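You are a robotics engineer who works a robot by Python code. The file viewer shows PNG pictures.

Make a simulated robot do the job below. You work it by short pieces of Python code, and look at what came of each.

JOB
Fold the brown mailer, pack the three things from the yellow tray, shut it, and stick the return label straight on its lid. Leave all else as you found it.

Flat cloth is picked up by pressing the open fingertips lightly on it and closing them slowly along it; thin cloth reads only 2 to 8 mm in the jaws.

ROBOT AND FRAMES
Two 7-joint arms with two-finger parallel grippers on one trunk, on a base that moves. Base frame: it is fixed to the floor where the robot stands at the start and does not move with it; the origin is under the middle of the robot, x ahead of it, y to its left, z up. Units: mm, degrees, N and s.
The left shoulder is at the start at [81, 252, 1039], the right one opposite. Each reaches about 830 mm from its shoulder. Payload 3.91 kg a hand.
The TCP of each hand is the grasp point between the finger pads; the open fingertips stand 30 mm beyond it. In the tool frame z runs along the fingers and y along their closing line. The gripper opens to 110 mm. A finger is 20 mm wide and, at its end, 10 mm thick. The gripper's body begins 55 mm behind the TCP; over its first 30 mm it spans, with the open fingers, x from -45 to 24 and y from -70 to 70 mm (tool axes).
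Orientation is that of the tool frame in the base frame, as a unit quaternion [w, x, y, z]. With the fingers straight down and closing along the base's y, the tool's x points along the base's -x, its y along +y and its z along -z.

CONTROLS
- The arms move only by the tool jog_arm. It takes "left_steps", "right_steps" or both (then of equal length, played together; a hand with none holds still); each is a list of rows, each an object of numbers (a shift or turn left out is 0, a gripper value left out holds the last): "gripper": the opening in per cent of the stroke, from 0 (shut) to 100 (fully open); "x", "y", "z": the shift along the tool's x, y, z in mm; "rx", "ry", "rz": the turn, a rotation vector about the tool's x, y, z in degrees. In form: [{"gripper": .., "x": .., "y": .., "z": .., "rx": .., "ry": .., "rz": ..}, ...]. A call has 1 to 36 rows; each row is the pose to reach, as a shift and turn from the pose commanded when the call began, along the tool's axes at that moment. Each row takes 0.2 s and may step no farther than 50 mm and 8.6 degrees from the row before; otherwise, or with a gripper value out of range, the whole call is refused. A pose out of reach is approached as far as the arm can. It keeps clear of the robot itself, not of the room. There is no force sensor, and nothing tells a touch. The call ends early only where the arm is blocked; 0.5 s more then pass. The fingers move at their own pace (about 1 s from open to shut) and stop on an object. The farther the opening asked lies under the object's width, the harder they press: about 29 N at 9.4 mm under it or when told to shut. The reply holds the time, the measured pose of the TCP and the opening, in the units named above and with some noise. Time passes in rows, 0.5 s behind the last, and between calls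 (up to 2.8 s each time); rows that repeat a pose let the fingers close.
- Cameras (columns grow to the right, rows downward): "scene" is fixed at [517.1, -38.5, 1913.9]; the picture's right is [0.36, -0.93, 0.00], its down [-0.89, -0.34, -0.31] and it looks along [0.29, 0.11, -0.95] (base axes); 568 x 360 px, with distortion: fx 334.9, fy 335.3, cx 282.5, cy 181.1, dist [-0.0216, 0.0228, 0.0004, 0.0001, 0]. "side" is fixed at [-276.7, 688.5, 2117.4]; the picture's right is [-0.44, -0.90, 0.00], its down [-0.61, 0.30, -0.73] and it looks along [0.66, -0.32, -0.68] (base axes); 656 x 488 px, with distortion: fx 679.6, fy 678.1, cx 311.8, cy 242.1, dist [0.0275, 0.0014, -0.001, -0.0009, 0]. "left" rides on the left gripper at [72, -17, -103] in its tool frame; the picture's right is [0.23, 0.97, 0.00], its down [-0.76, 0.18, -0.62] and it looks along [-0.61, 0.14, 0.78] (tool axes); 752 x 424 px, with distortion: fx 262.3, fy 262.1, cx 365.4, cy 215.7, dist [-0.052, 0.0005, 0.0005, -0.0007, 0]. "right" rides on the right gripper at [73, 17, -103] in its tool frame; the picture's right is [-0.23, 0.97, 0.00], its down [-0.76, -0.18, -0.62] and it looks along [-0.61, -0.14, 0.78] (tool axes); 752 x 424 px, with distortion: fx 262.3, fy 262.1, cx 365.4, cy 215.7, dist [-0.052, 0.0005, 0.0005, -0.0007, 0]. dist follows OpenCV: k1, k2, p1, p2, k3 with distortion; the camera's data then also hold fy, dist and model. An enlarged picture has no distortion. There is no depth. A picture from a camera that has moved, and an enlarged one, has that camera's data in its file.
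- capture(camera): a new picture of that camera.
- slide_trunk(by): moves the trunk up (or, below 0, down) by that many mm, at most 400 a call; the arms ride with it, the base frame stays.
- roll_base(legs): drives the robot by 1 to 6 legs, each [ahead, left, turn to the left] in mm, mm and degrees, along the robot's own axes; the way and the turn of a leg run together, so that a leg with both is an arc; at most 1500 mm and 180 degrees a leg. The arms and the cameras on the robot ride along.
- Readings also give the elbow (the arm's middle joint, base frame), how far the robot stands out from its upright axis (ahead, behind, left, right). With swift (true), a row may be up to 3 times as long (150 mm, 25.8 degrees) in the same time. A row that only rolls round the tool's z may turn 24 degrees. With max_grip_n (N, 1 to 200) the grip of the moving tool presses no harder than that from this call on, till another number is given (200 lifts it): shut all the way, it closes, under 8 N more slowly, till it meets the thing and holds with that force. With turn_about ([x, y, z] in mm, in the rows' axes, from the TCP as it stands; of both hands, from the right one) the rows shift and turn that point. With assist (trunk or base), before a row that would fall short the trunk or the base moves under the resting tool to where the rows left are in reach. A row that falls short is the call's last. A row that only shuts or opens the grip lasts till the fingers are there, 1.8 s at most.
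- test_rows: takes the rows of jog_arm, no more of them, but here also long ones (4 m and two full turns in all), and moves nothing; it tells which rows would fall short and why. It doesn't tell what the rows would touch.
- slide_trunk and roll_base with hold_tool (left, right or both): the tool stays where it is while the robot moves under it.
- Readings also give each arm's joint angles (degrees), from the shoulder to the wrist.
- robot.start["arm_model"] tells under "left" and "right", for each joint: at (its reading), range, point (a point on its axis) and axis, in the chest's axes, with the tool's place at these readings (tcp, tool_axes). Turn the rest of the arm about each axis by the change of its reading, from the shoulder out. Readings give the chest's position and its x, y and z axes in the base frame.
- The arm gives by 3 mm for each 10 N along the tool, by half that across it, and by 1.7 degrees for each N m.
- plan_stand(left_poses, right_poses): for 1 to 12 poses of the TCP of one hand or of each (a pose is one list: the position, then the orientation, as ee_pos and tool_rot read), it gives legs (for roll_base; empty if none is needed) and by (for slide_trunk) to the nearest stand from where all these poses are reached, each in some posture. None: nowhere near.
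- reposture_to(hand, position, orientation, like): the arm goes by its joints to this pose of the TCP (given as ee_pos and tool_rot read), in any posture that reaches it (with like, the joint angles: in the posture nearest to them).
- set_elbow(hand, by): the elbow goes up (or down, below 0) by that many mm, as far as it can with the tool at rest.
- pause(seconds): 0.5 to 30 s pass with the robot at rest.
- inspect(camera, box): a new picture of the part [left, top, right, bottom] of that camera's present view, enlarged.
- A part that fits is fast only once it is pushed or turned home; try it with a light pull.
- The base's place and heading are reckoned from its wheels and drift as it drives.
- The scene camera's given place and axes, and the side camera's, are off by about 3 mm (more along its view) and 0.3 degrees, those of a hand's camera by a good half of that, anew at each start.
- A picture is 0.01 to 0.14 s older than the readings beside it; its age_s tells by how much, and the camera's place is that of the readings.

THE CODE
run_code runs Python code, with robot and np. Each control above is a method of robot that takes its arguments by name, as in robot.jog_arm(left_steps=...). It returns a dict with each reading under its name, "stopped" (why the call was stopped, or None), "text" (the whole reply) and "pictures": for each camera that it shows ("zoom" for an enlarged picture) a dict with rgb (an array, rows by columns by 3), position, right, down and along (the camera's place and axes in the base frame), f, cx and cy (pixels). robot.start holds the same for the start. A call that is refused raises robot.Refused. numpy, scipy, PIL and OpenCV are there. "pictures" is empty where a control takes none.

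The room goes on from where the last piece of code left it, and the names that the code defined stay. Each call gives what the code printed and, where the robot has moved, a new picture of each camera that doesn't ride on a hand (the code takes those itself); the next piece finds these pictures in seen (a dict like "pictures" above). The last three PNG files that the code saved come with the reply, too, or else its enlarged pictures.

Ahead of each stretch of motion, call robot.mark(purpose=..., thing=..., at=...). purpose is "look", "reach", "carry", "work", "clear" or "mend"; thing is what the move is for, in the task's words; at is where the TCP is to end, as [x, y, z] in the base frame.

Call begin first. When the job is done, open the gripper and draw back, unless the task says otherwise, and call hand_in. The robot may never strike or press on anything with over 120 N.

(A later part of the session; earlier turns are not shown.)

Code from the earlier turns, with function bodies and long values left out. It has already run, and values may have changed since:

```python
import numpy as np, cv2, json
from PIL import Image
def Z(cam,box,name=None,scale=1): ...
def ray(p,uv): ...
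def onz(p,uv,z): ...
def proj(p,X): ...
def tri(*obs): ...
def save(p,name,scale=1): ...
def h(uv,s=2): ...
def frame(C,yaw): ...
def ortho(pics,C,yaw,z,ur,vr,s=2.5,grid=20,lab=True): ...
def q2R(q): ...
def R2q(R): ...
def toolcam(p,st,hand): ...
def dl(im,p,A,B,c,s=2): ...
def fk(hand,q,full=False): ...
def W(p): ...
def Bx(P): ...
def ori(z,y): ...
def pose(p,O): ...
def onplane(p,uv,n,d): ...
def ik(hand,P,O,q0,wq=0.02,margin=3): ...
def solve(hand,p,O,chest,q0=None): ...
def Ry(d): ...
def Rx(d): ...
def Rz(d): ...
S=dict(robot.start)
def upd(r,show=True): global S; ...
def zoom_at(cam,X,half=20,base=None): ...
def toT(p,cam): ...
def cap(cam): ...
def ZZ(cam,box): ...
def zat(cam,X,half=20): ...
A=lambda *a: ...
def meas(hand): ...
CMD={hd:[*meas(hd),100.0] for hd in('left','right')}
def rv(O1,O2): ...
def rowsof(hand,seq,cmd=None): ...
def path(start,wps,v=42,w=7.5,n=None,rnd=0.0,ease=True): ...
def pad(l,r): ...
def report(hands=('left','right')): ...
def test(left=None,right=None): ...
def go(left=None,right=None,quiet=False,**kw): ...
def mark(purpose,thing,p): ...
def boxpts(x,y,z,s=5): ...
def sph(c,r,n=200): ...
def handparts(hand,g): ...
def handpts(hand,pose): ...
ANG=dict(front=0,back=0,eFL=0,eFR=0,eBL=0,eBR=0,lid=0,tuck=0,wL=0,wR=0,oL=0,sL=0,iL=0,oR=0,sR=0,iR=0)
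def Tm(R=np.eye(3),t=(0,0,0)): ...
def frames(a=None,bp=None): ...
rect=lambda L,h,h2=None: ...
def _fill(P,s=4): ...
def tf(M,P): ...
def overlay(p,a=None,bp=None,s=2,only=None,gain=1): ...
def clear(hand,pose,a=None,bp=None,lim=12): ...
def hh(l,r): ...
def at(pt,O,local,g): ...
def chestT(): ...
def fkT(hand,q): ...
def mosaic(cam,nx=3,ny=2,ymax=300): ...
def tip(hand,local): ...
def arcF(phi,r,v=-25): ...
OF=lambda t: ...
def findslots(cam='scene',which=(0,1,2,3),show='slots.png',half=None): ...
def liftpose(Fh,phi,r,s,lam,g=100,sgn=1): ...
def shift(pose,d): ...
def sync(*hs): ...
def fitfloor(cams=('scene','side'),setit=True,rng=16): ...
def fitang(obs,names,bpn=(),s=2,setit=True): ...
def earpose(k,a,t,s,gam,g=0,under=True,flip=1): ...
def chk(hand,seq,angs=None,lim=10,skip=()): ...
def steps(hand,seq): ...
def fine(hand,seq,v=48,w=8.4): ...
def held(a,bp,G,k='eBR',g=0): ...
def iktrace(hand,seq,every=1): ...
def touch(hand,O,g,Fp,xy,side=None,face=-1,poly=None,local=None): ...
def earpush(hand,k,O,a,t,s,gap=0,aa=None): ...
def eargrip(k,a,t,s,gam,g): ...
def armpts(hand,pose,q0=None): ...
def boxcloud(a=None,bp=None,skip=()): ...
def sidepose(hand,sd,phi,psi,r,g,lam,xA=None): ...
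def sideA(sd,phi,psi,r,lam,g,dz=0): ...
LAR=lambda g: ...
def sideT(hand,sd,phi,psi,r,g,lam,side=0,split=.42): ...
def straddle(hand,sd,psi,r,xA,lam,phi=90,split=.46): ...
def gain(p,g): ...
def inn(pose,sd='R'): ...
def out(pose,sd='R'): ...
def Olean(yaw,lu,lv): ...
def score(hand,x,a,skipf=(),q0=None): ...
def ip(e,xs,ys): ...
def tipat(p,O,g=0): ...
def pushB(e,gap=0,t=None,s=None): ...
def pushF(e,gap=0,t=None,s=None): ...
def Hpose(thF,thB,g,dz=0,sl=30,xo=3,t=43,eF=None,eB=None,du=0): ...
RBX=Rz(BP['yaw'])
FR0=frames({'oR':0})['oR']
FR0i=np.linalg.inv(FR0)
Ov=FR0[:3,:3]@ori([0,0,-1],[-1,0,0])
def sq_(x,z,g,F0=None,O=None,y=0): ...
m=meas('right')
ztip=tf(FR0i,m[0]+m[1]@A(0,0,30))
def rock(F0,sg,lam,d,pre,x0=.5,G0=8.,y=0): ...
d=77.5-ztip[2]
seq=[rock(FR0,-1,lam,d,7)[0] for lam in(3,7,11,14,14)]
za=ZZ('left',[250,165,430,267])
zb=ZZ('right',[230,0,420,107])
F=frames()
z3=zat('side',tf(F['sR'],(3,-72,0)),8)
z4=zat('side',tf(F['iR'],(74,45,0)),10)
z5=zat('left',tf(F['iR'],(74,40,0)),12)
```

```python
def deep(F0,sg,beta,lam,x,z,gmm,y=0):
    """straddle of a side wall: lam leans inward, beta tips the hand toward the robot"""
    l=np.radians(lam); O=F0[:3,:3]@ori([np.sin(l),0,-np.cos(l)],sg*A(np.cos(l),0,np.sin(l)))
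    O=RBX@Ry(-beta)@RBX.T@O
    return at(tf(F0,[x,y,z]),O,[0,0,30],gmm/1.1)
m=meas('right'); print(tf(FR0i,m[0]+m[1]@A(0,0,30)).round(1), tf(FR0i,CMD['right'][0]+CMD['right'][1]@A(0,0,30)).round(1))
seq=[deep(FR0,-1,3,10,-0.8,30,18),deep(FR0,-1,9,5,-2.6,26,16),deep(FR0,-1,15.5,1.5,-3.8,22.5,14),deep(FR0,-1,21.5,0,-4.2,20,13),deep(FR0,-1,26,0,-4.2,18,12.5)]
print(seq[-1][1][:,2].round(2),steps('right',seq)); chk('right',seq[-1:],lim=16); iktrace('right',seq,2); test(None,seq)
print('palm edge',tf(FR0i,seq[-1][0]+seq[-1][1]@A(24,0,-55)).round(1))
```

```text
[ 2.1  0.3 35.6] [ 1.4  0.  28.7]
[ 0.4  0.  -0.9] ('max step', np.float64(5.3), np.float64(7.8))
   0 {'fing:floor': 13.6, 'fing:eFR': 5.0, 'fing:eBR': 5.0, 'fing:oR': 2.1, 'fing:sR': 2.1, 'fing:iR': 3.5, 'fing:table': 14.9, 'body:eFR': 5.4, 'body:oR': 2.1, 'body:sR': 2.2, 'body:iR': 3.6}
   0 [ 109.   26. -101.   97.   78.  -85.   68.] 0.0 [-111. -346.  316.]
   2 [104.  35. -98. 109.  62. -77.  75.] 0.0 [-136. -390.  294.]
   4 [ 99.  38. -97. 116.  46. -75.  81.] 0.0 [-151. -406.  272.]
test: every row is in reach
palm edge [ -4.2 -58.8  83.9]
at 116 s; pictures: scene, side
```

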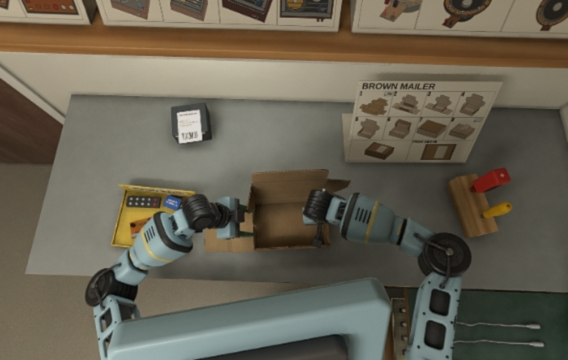

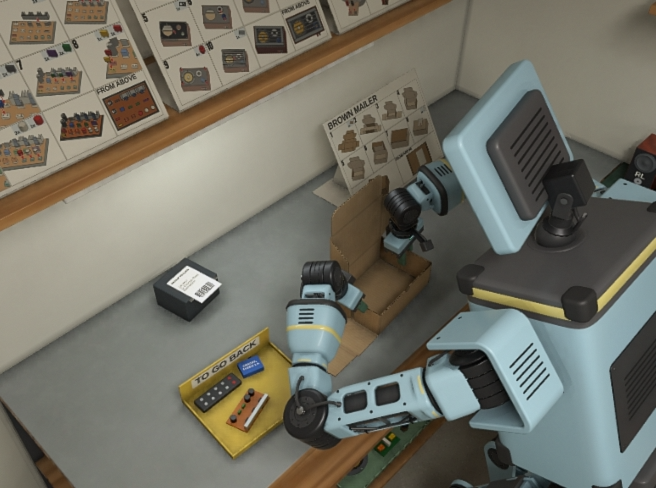

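```python
seq=[deep(FR0,-1,3,10,-0.8,30,18,1),deep(FR0,-1,9,5,-2.6,26,16,3),deep(FR0,-1,15.5,1.5,-3.6,22.5,14,5),deep(FR0,-1,21.5,0,-3.9,20,12.5,7),deep(FR0,-1,26,0,-3.9,18,0,8),deep(FR0,-1,26,0,-3.9,17,0,8),deep(FR0,-1,26,0,-3.9,16,0,8)]
seq+=[deep(FR0,-1,26,0,-3.9,z,0,8) for z in(13,9,5,1,1)]
mark('work','right inner wall of the mailer',seq[-1][0])
def go2(l,r,**kw):
    go(l,r,**kw)
go(None,seq,max_grip_n=12); report(['left'])
m=meas('right'); print('tip',tf(FR0i,m[0]+m[1]@A(0,0,30)).round(1),'palm edge',tf(FR0i,m[0]+m[1]@A(24,0,-55)).round(1))
F=frames()
z4=zat('side',tf(F['iR'],(50,10,0)),26); save(gain(z4,2),'z4.png',2)
z5=zat('left',tf(F['iR'],(74,40,0)),12); save(gain(z5,1.8),'z5.png',2)
za=ZZ('left',[250,165,430,267]); save(gain(za,1.6),'za.png',2)
```

```text
TXT: ["right joints allow a turn about the tool's z of: [170.0, -280.0]"]
right at [  20.  -108.    39.6] err [ 0.1 -1.8 12.9] rot [-0.2 -0.7 -0.1] open 8.9 q [ 104.   37. -104.  115.   47.  -71.   84.] elb [-146. -402.  291.]
left at [  4.8 138.6  93.9] err [0.4 0.7 0.1] rot [-0.  -0.2  0. ] open 62.7 q [ 71.  38. -50. 108.  78. -79. -30.] elb [-201.  468.  169.]
tip [-2.2  8.3 14. ] palm edge [ -1.9 -51.4  79.2]
at 119 s; pictures: scene, side, z4.png, z5.png, za.png
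```

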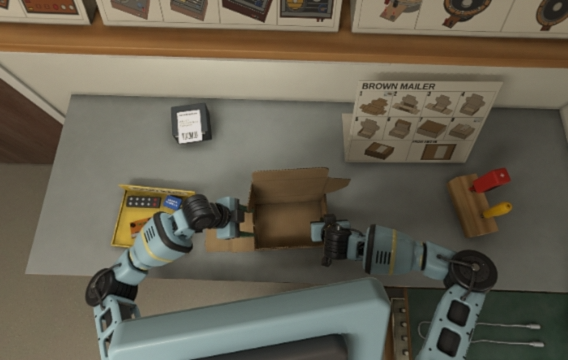

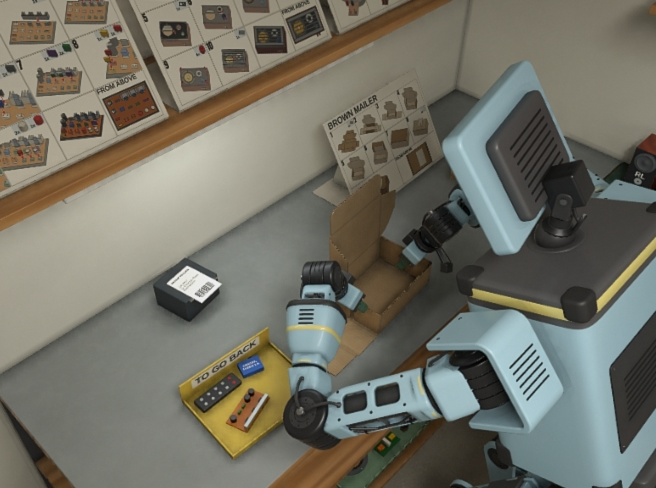

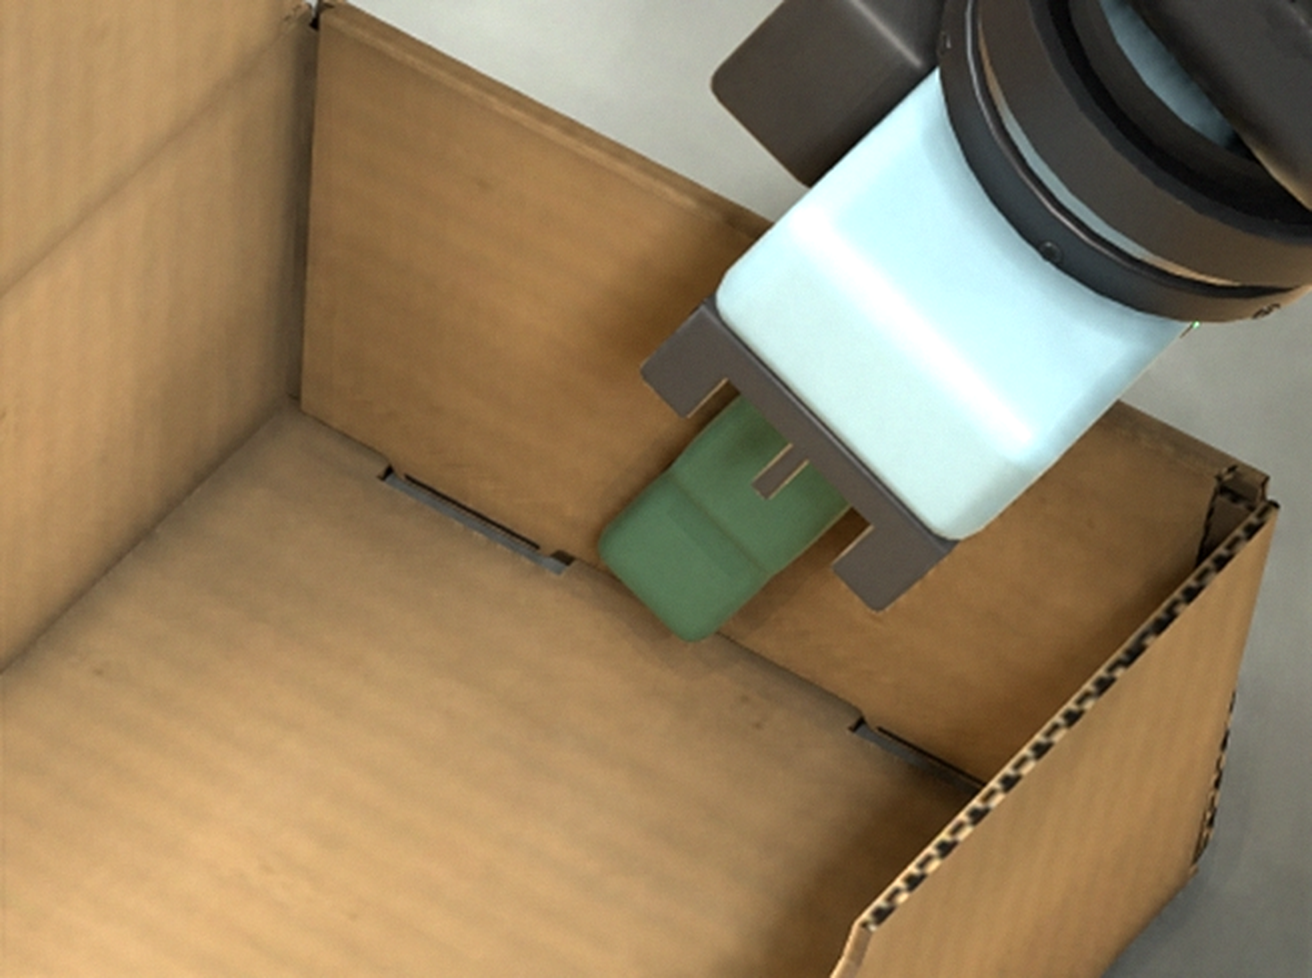

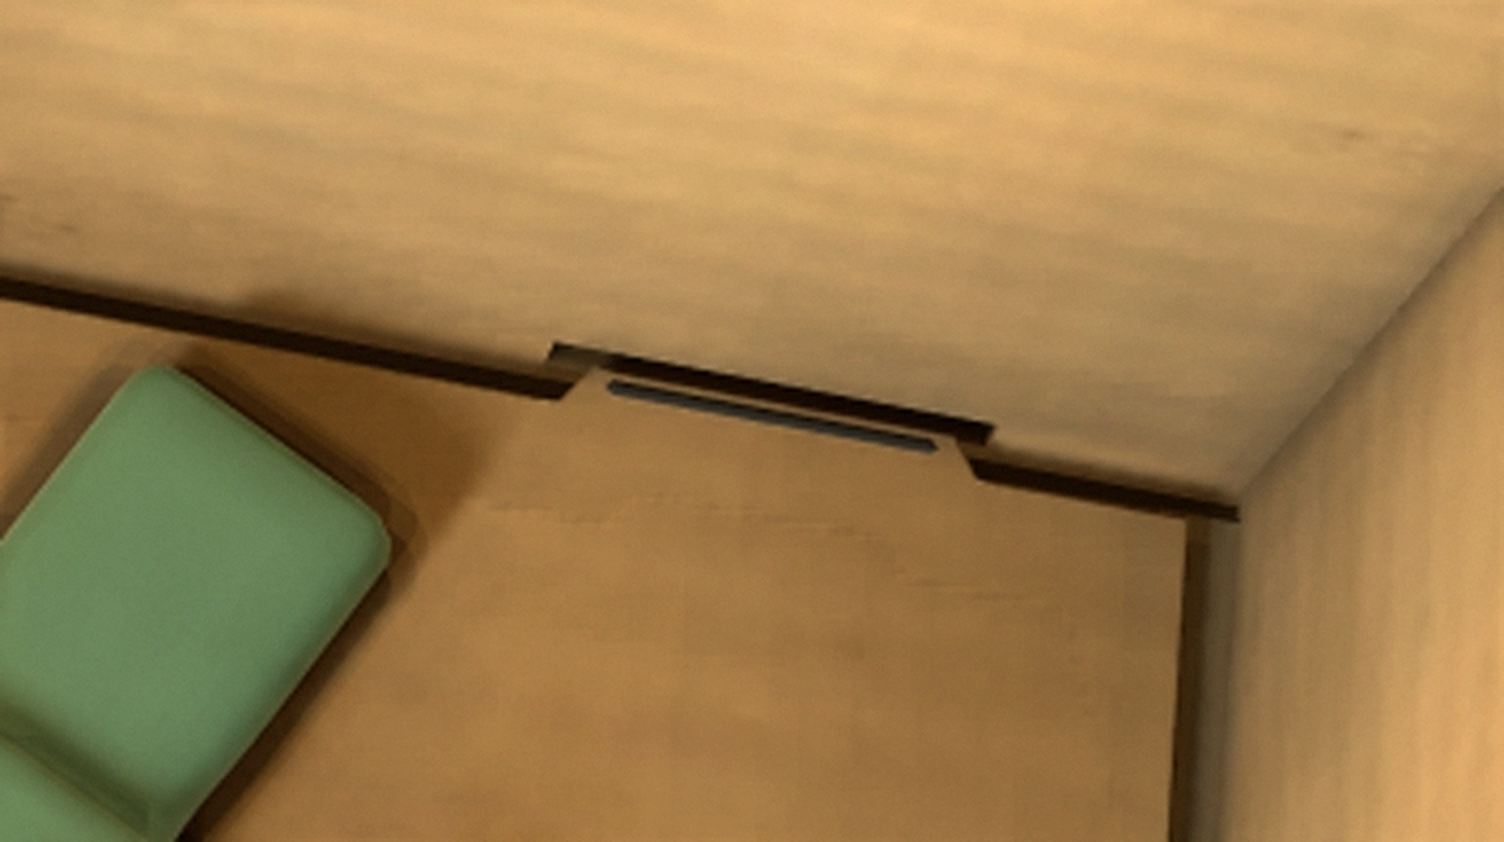

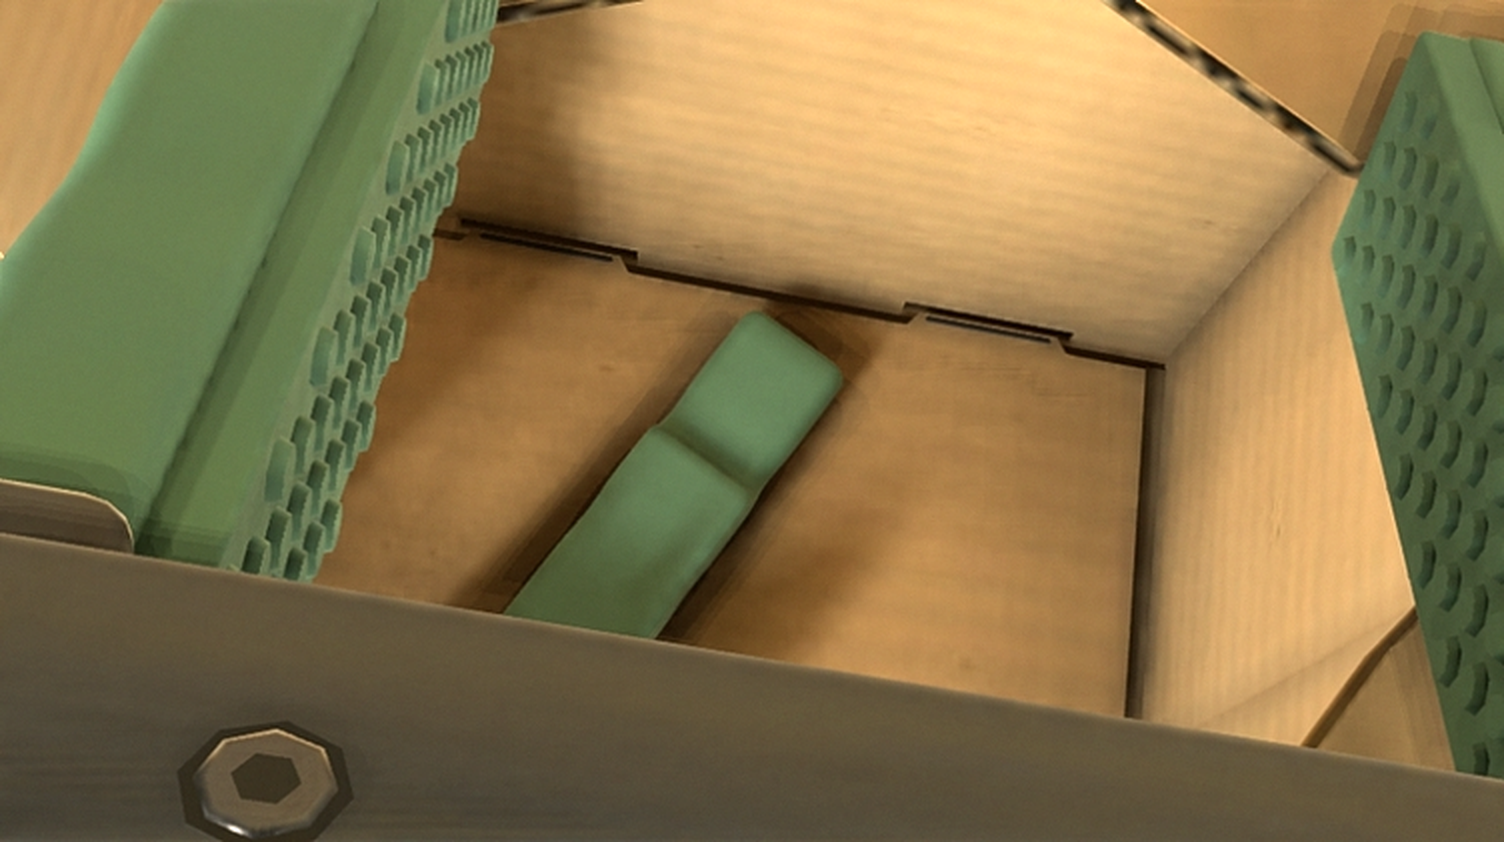

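```python
pr=cap('right'); save(gain(pr,1.4),'r.png',2)
F=frames()
z6=zat('scene',tf(F['iR'],(74,42,0)),6); save(gain(z6,2.5),'z6.png',2)
z4=zat('side',tf(F['iR'],(74,42,0)),6); save(gain(z4,2.4),'z4.png',2)
print(proj(pr,tf(F['iR'],(74,-42,0))),proj(pr,tf(F['iR'],(74,42,0))))
```

```text
[351.9  81.8] [381.4 183.4]
at 119 s; pictures: r.png, z6.png, z4.png
```

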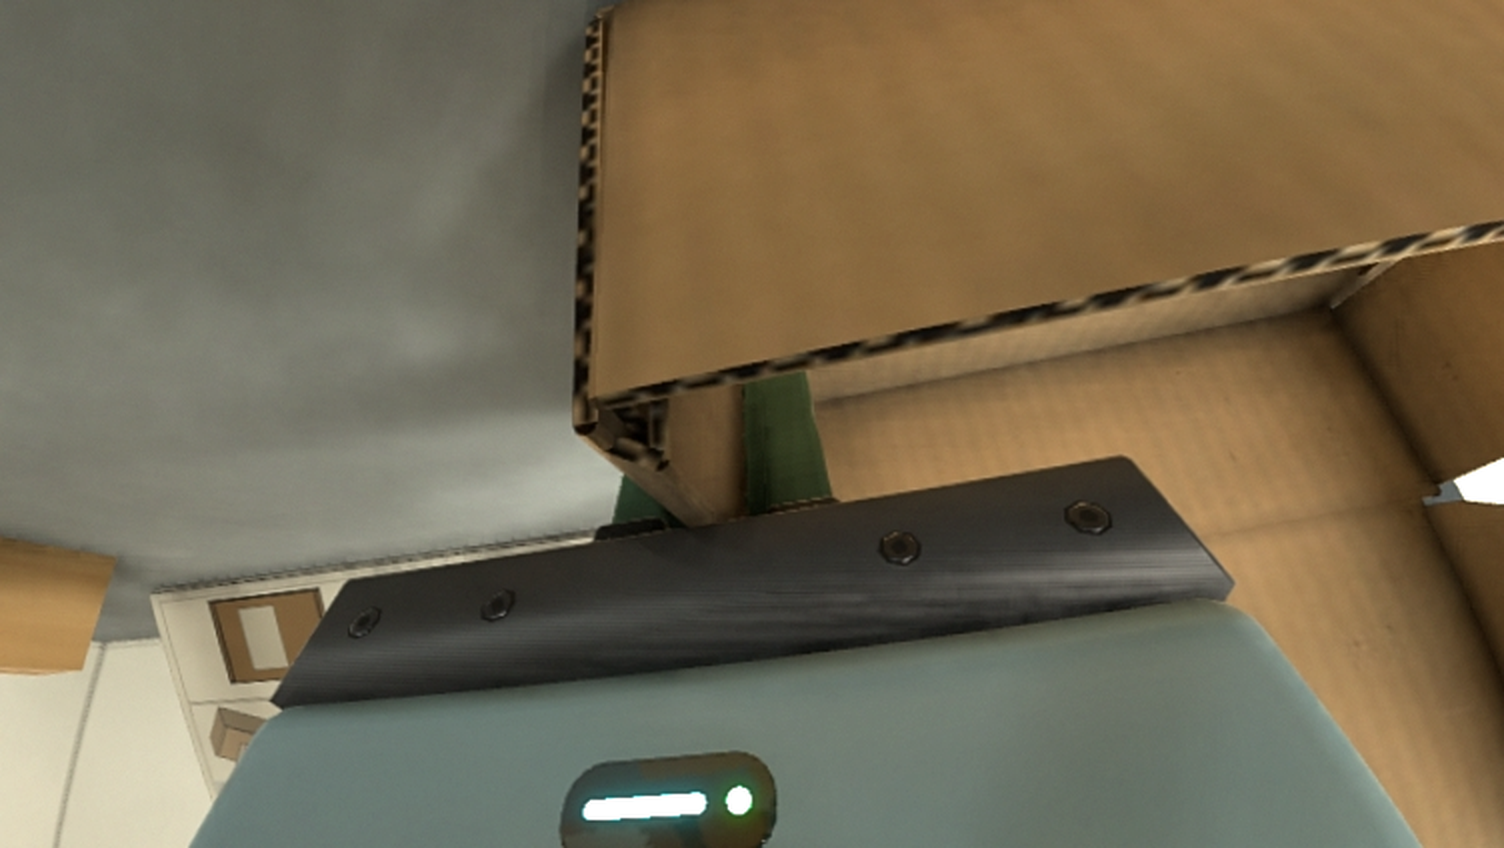

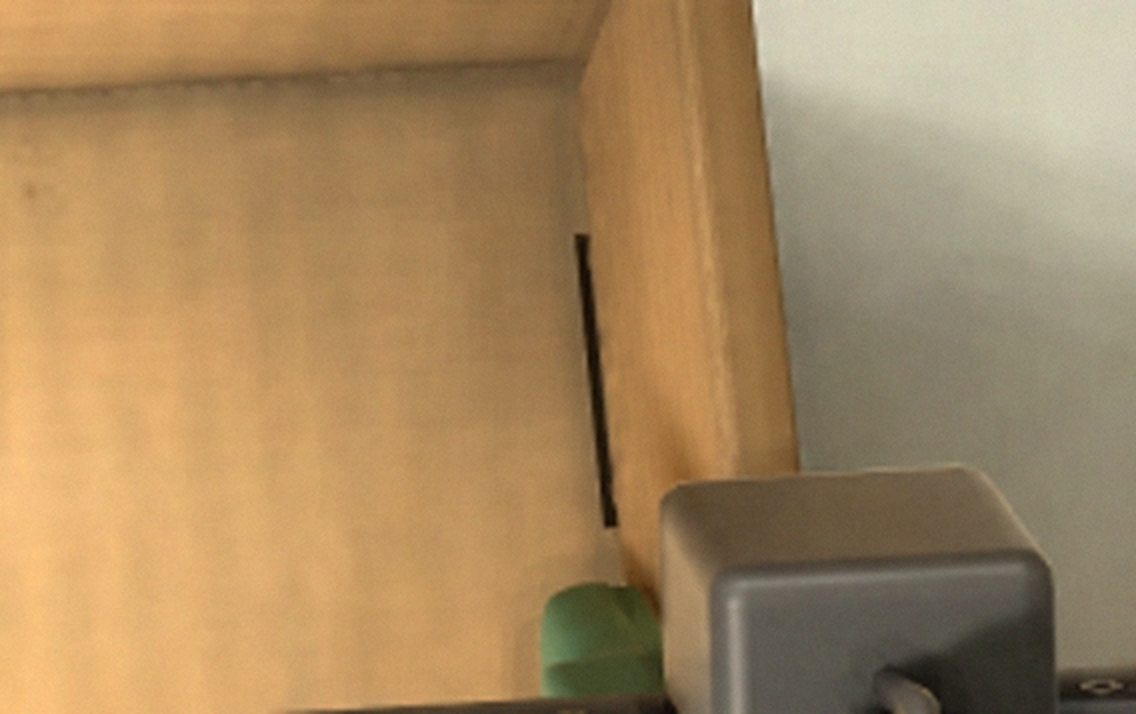

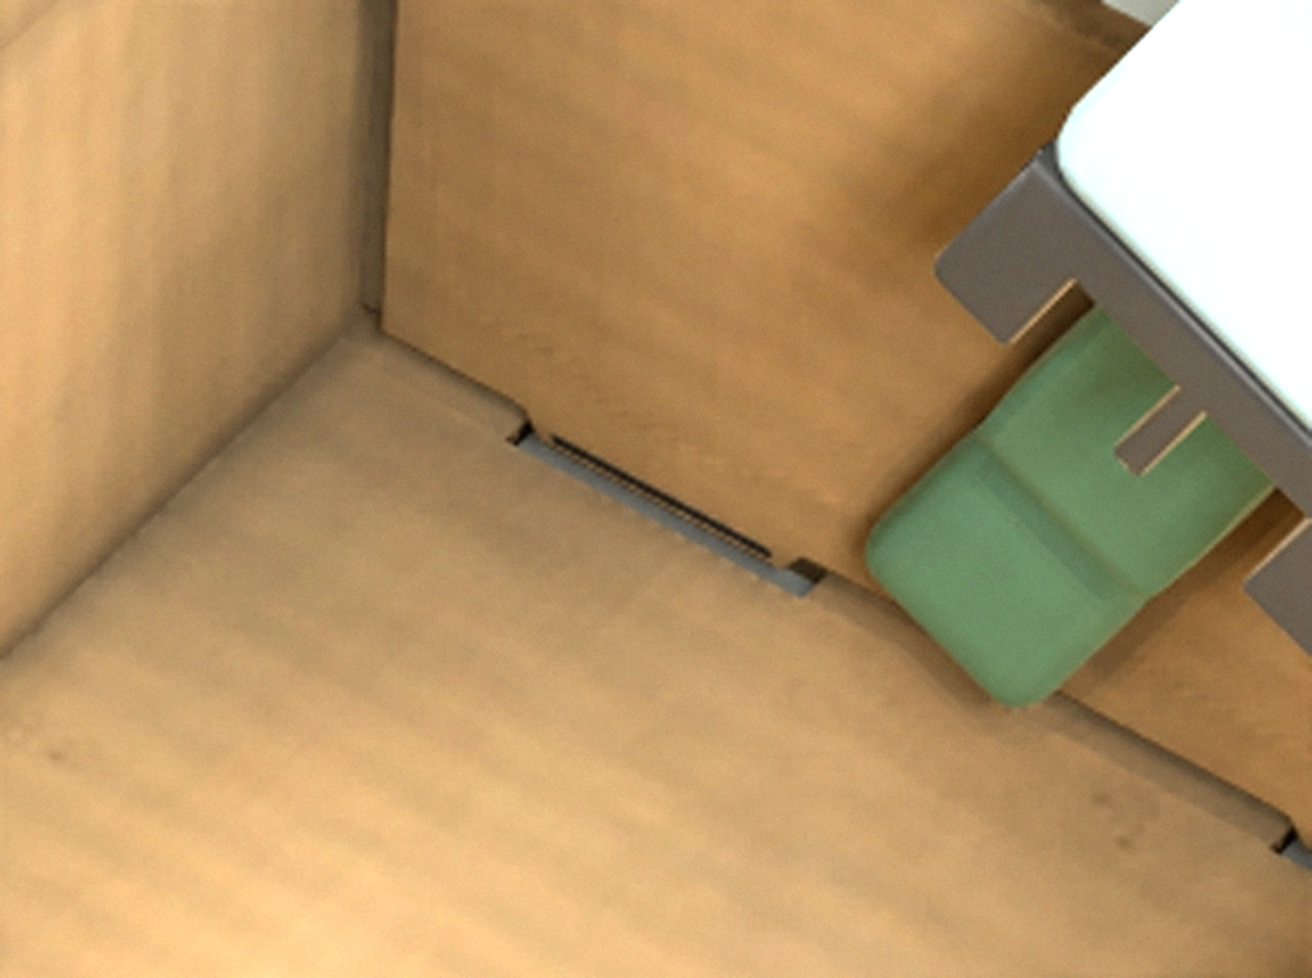

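```python
def jac(p,X,s=2):
    return np.array([(proj(p,X+RBX@np.eye(3)[i])-proj(p,X))*s for i in range(3)])
X=tf(F['iR'],(74,42,0))
for nm,p in(('side',z4),('scene',z6),('left',z5)):
    J=jac(p,X); t=J[0]/np.linalg.norm(J[0]); n=A(-t[1],t[0]); print(nm,J.round(2).tolist(),'perp per mm: out',round(-J[1]@n,2),'up',round(J[2]@n,2))
im=Image.fromarray(gain(z4,2.4)).crop((235,190,435,320)).resize((1400,910),Image.BICUBIC); im.save('z4.png')
im=Image.fromarray(gain(z5,1.8)).crop((250,150,530,260)).resize((1400,550),Image.BICUBIC); im.save('z5.png')
zb=ZZ('right',[265,180,390,250]); save(gain(zb,2.2),'zb.png',2)
```

```text
side [[-9.29, -5.06], [-6.46, 6.13], [0.88, -8.01]] perp per mm: out 8.47 up 7.46
scene [[-0.82, -9.25], [-9.43, 0.47], [1.04, -2.12]] perp per mm: out 9.44 up 1.23
left [[13.99, 2.63], [2.96, -4.79], [-1.71, 13.35]] perp per mm: out 5.25 up 13.44
at 119 s; pictures: z4.png, z5.png, zb.png
```

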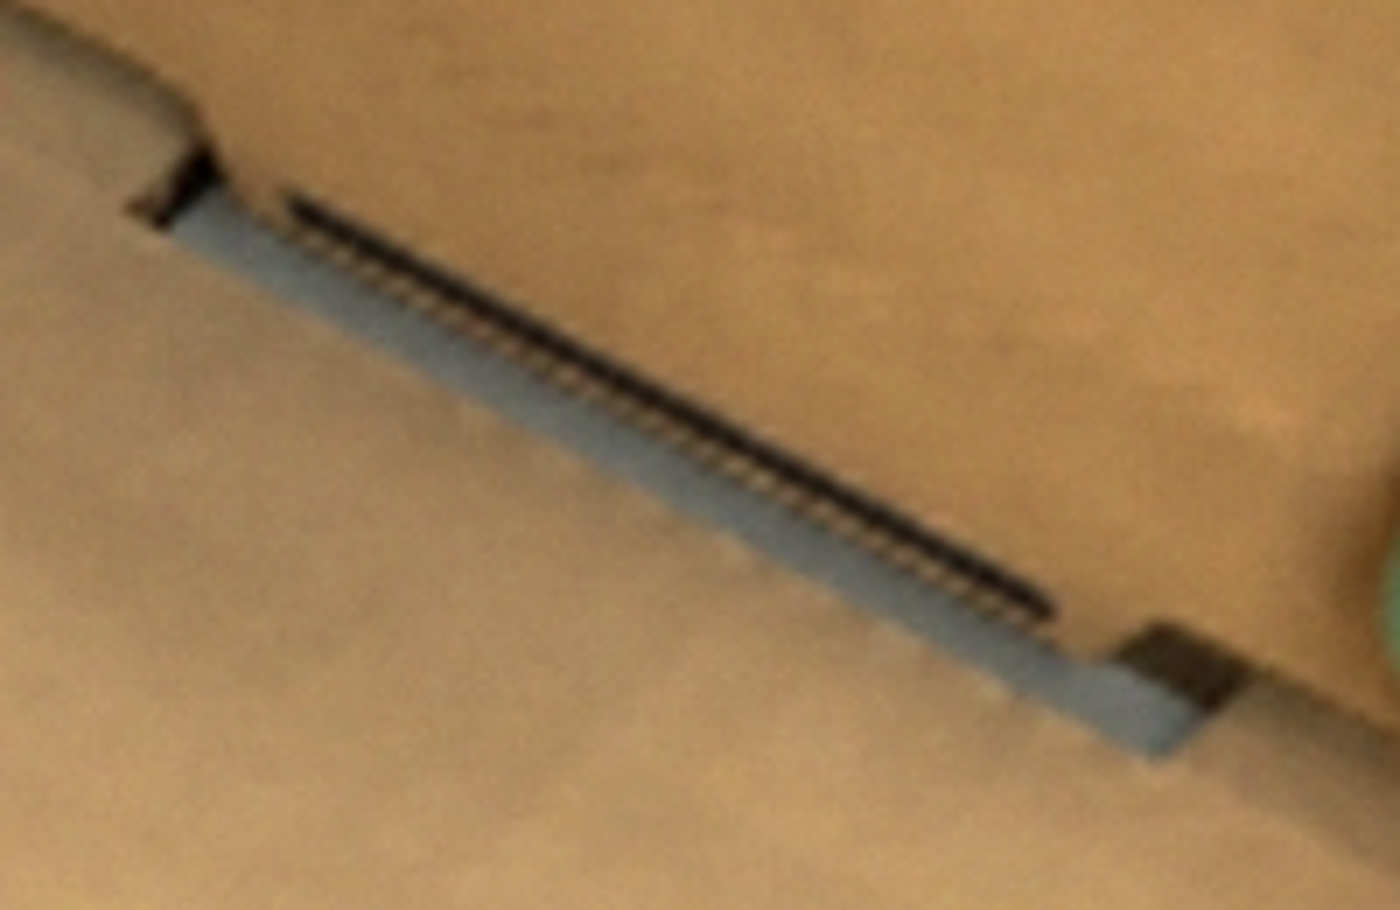

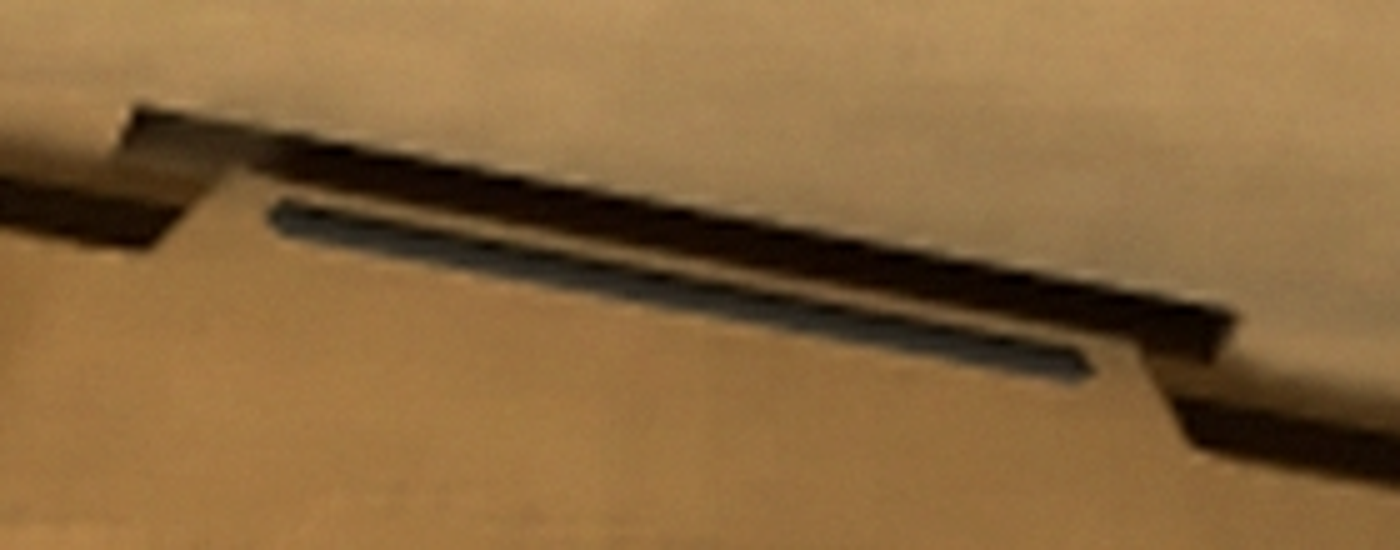

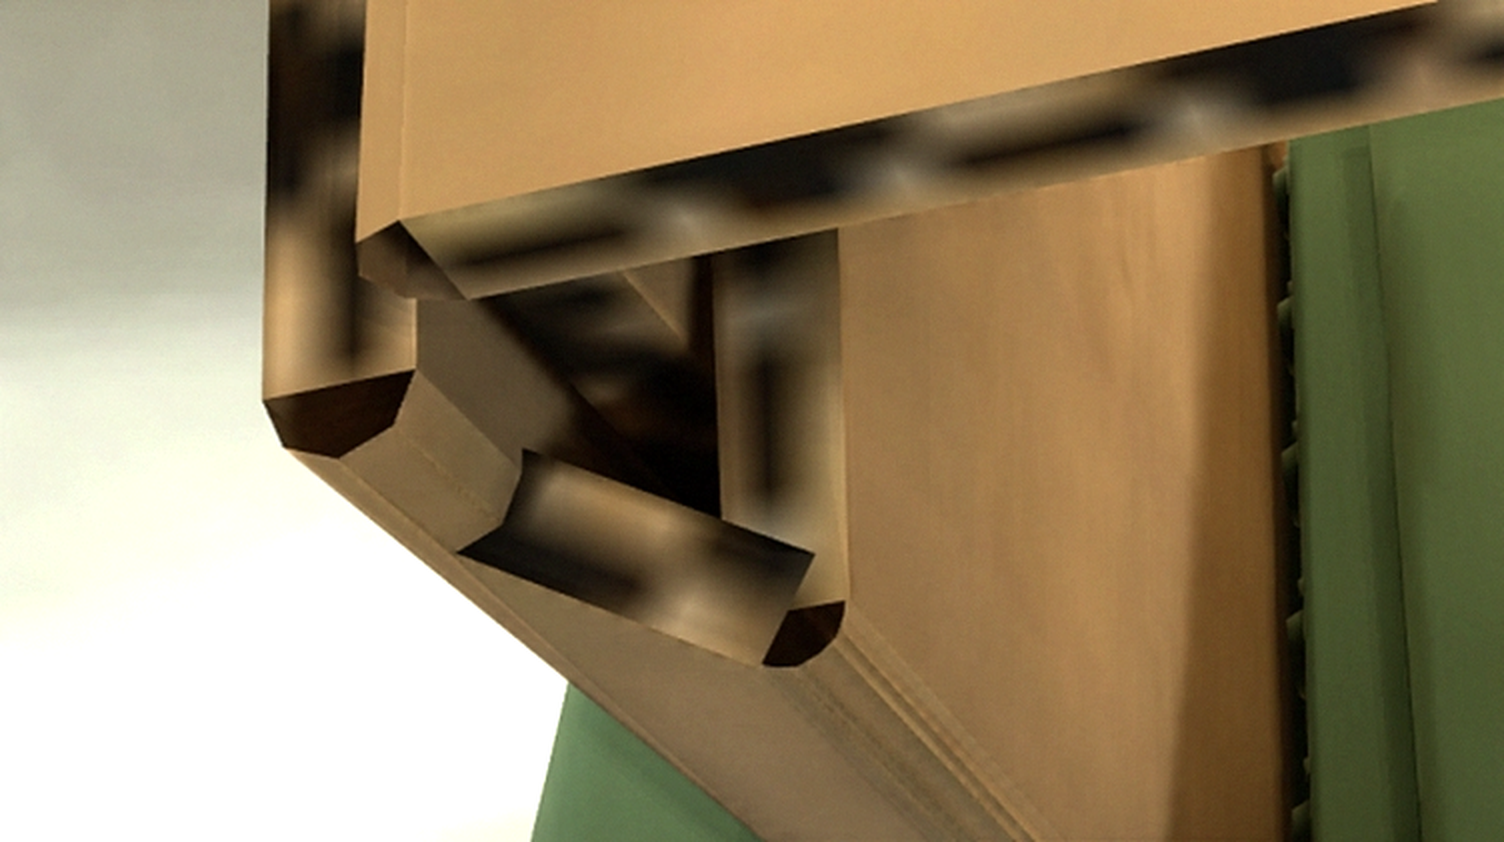

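```python
seq=[deep(FR0,-1,26,lam,x,z,0,8) for lam,x,z in((.7,-3.5,0),(1.2,-3.2,-2),(1.2,-3.2,-4),(1.2,-3.2,-6),(1.2,-3.2,-6))]
mark('work','right inner wall of the mailer',seq[-1][0])
go(None,seq,max_grip_n=6); report(['left'])
m=meas('right'); print('tip',tf(FR0i,m[0]+m[1]@A(0,0,30)).round(1),'palm edge',tf(FR0i,m[0]+m[1]@A(24,0,-55)).round(1))
z5=zat('left',tf(F['iR'],(74,40,0)),12); save(gain(z5,1.8),'z5.png',2)
zb=ZZ('right',[265,180,390,250]); save(gain(zb,2.2),'zb.png',2)
```

```text
TXT: ["right joints allow a turn about the tool's z of: [170.0, -280.0]"]
right at [  19.5 -109.7   35.1] err [-0.5 -3.4 15.4] rot [-0.9 -0.  -0.2] open 9.6 q [ 104.   37. -104.  114.   48.  -71.   83.] elb [-140. -400.  291.]
left at [  4.1 138.5  95.7] err [-0.3  0.7  1.9] rot [-0.1 -0.1  0. ] open 62.7 q [ 71.  38. -50. 108.  78. -79. -30.] elb [-201.  466.  172.]
tip [-0.3  7.3  9.4] palm edge [ -0.6 -51.6  75.3]
at 120 s; pictures: scene, side, z5.png, zb.png
```

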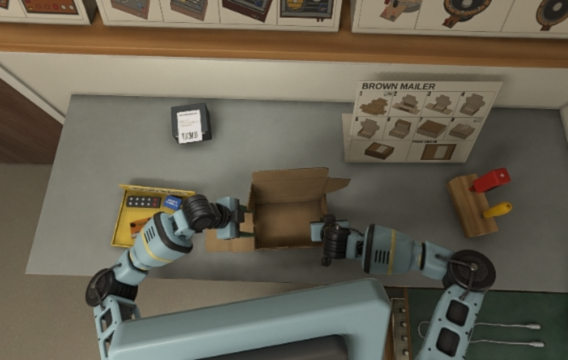

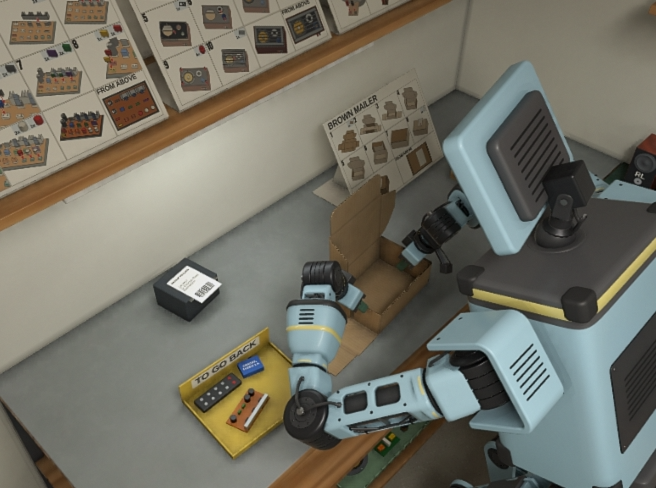

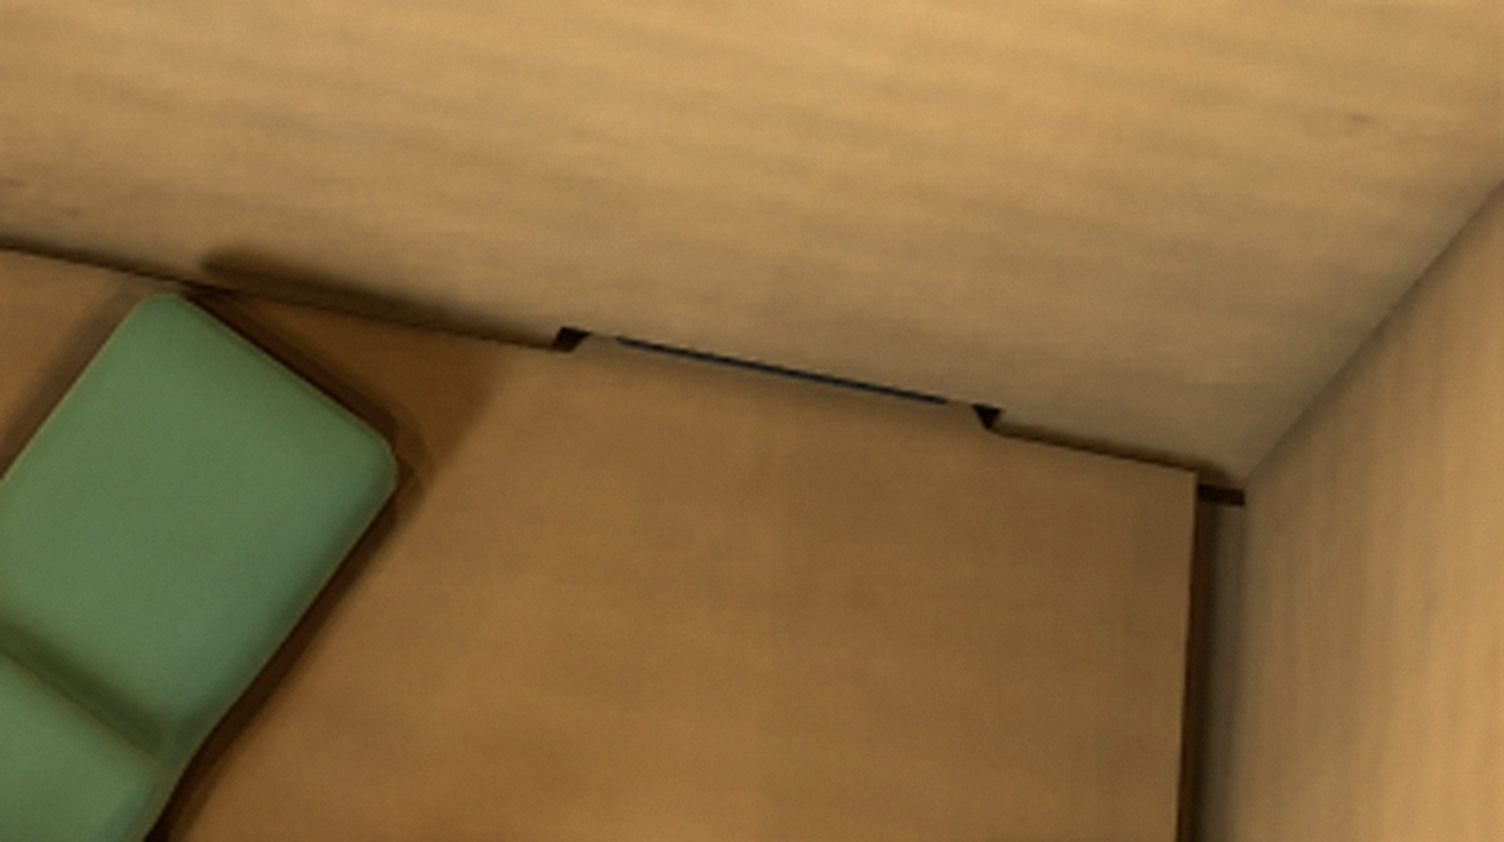

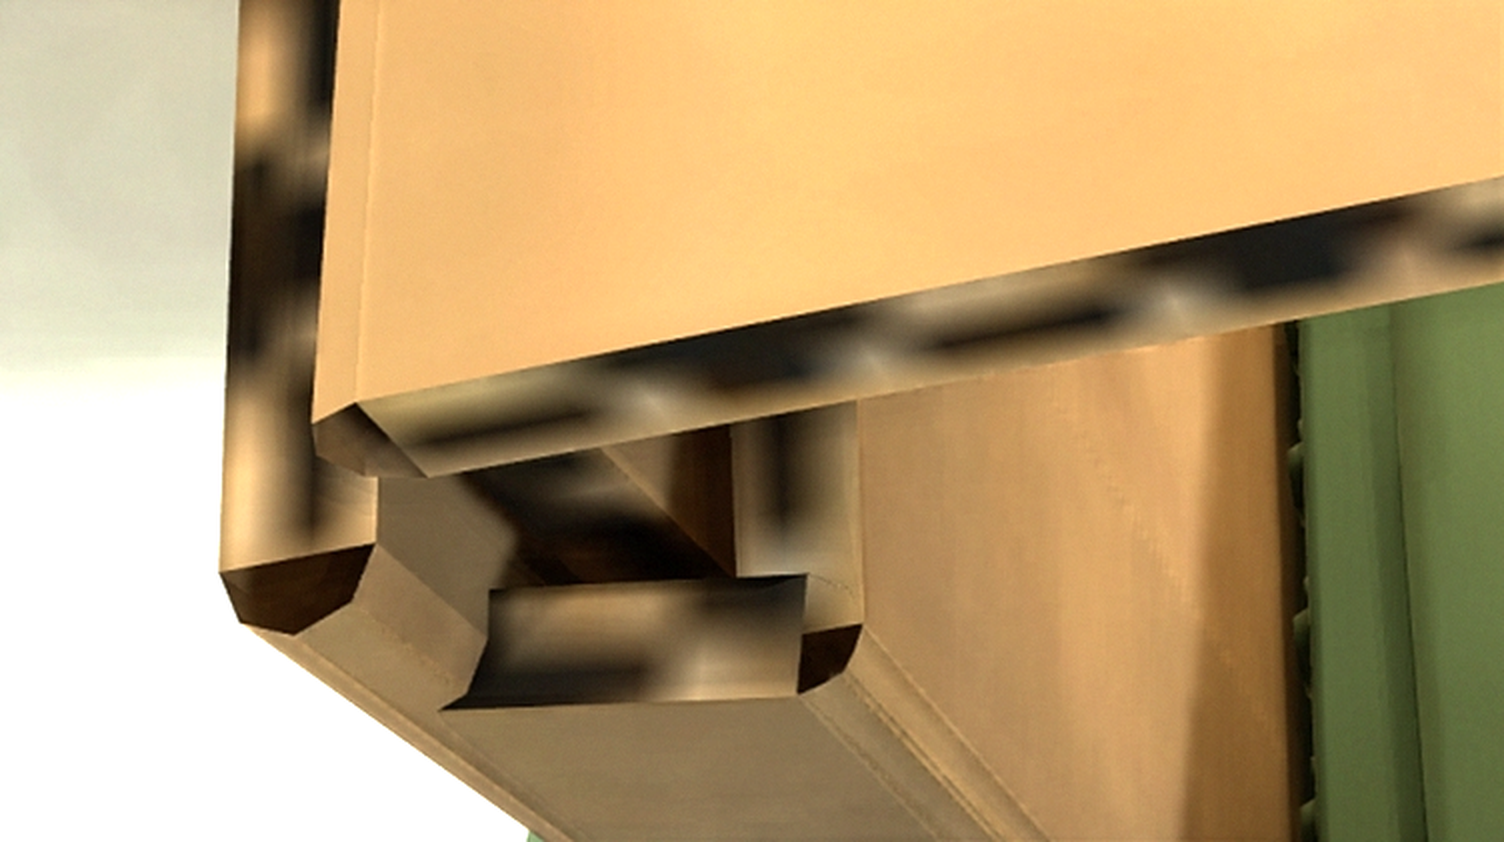

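```python
seq=[deep(FR0,-1,26,1.2,-3.2,z,0,8) for z in(-8.5,-11,-11)]
mark('work','right inner wall of the mailer',seq[-1][0])
r=upd(robot.jog_arm(right_steps=rowsof('right',seq))); CMD['right']=list(seq[-1]); print(r['text']); report()
m=meas('right'); print('tip',tf(FR0i,m[0]+m[1]@A(0,0,30)).round(1),'palm edge',tf(FR0i,m[0]+m[1]@A(24,0,-55)).round(1))
z5=zat('left',tf(F['iR'],(74,40,0)),12); save(gain(z5,1.8),'z5.png',2)
zb=ZZ('right',[265,180,390,250]); save(gain(zb,2.2),'zb.png',2)
```

```text
time_s: 120.4
left_ee_pos: [653.3, 135.6, 919.4]
left_tool_rot: [0.241, 0.512, 0.81, -0.152]
left_opening: 62.7
left_joint angles: [70.9, 38.0, -50.0, 108.0, 77.9, -79.3, -30.2]
left_elbow: [349.9, 369.6, 993.3]
right_ee_pos: [756.5, -90.5, 858.1]
right_tool_rot: [0.219, -0.216, 0.95, 0.045]
right_opening: 9.5
right_joint angles: [103.9, 36.5, -103.9, 113.9, 48.1, -71.0, 82.9]
right_elbow: [708.9, -419.6, 1112.4]
right joints allow a turn about the tool's z of: [170.0, -280.0]
trunk travel left (down, up): [-430.0, 84.0]
robot x, y, heading: [247.0, -134.9, 20.2]
stands out: [531.0, 280.0, 517.0, 496.0]
chest position: [279.1, -123.9, 1176.0]
chest axes: [[0.8603, 0.3187, -0.3979], [-0.3472, 0.9378, 0.0004], [0.3733, 0.1378, 0.9174]]
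left at [  3.5 138.3  95.9] err [-0.9  0.5  2.1] rot [ 0.1 -0.1  0.1] open 62.7 q [ 71.  38. -50. 108.  78. -79. -30.] elb [-198.  464.  170.]
right at [  20.2 -109.7   34.6] err [ 0.3 -3.4 19.9] rot [-0.7  0.2 -0.3] open 9.5 q [ 104.   36. -104.  114.   48.  -71.   83.] elb [-141. -401.  289.]
tip [-0.2  7.9  8.9] palm edge [ -0.8 -50.7  74.9]
at 120 s; pictures: scene, side, z5.png, zb.png
```

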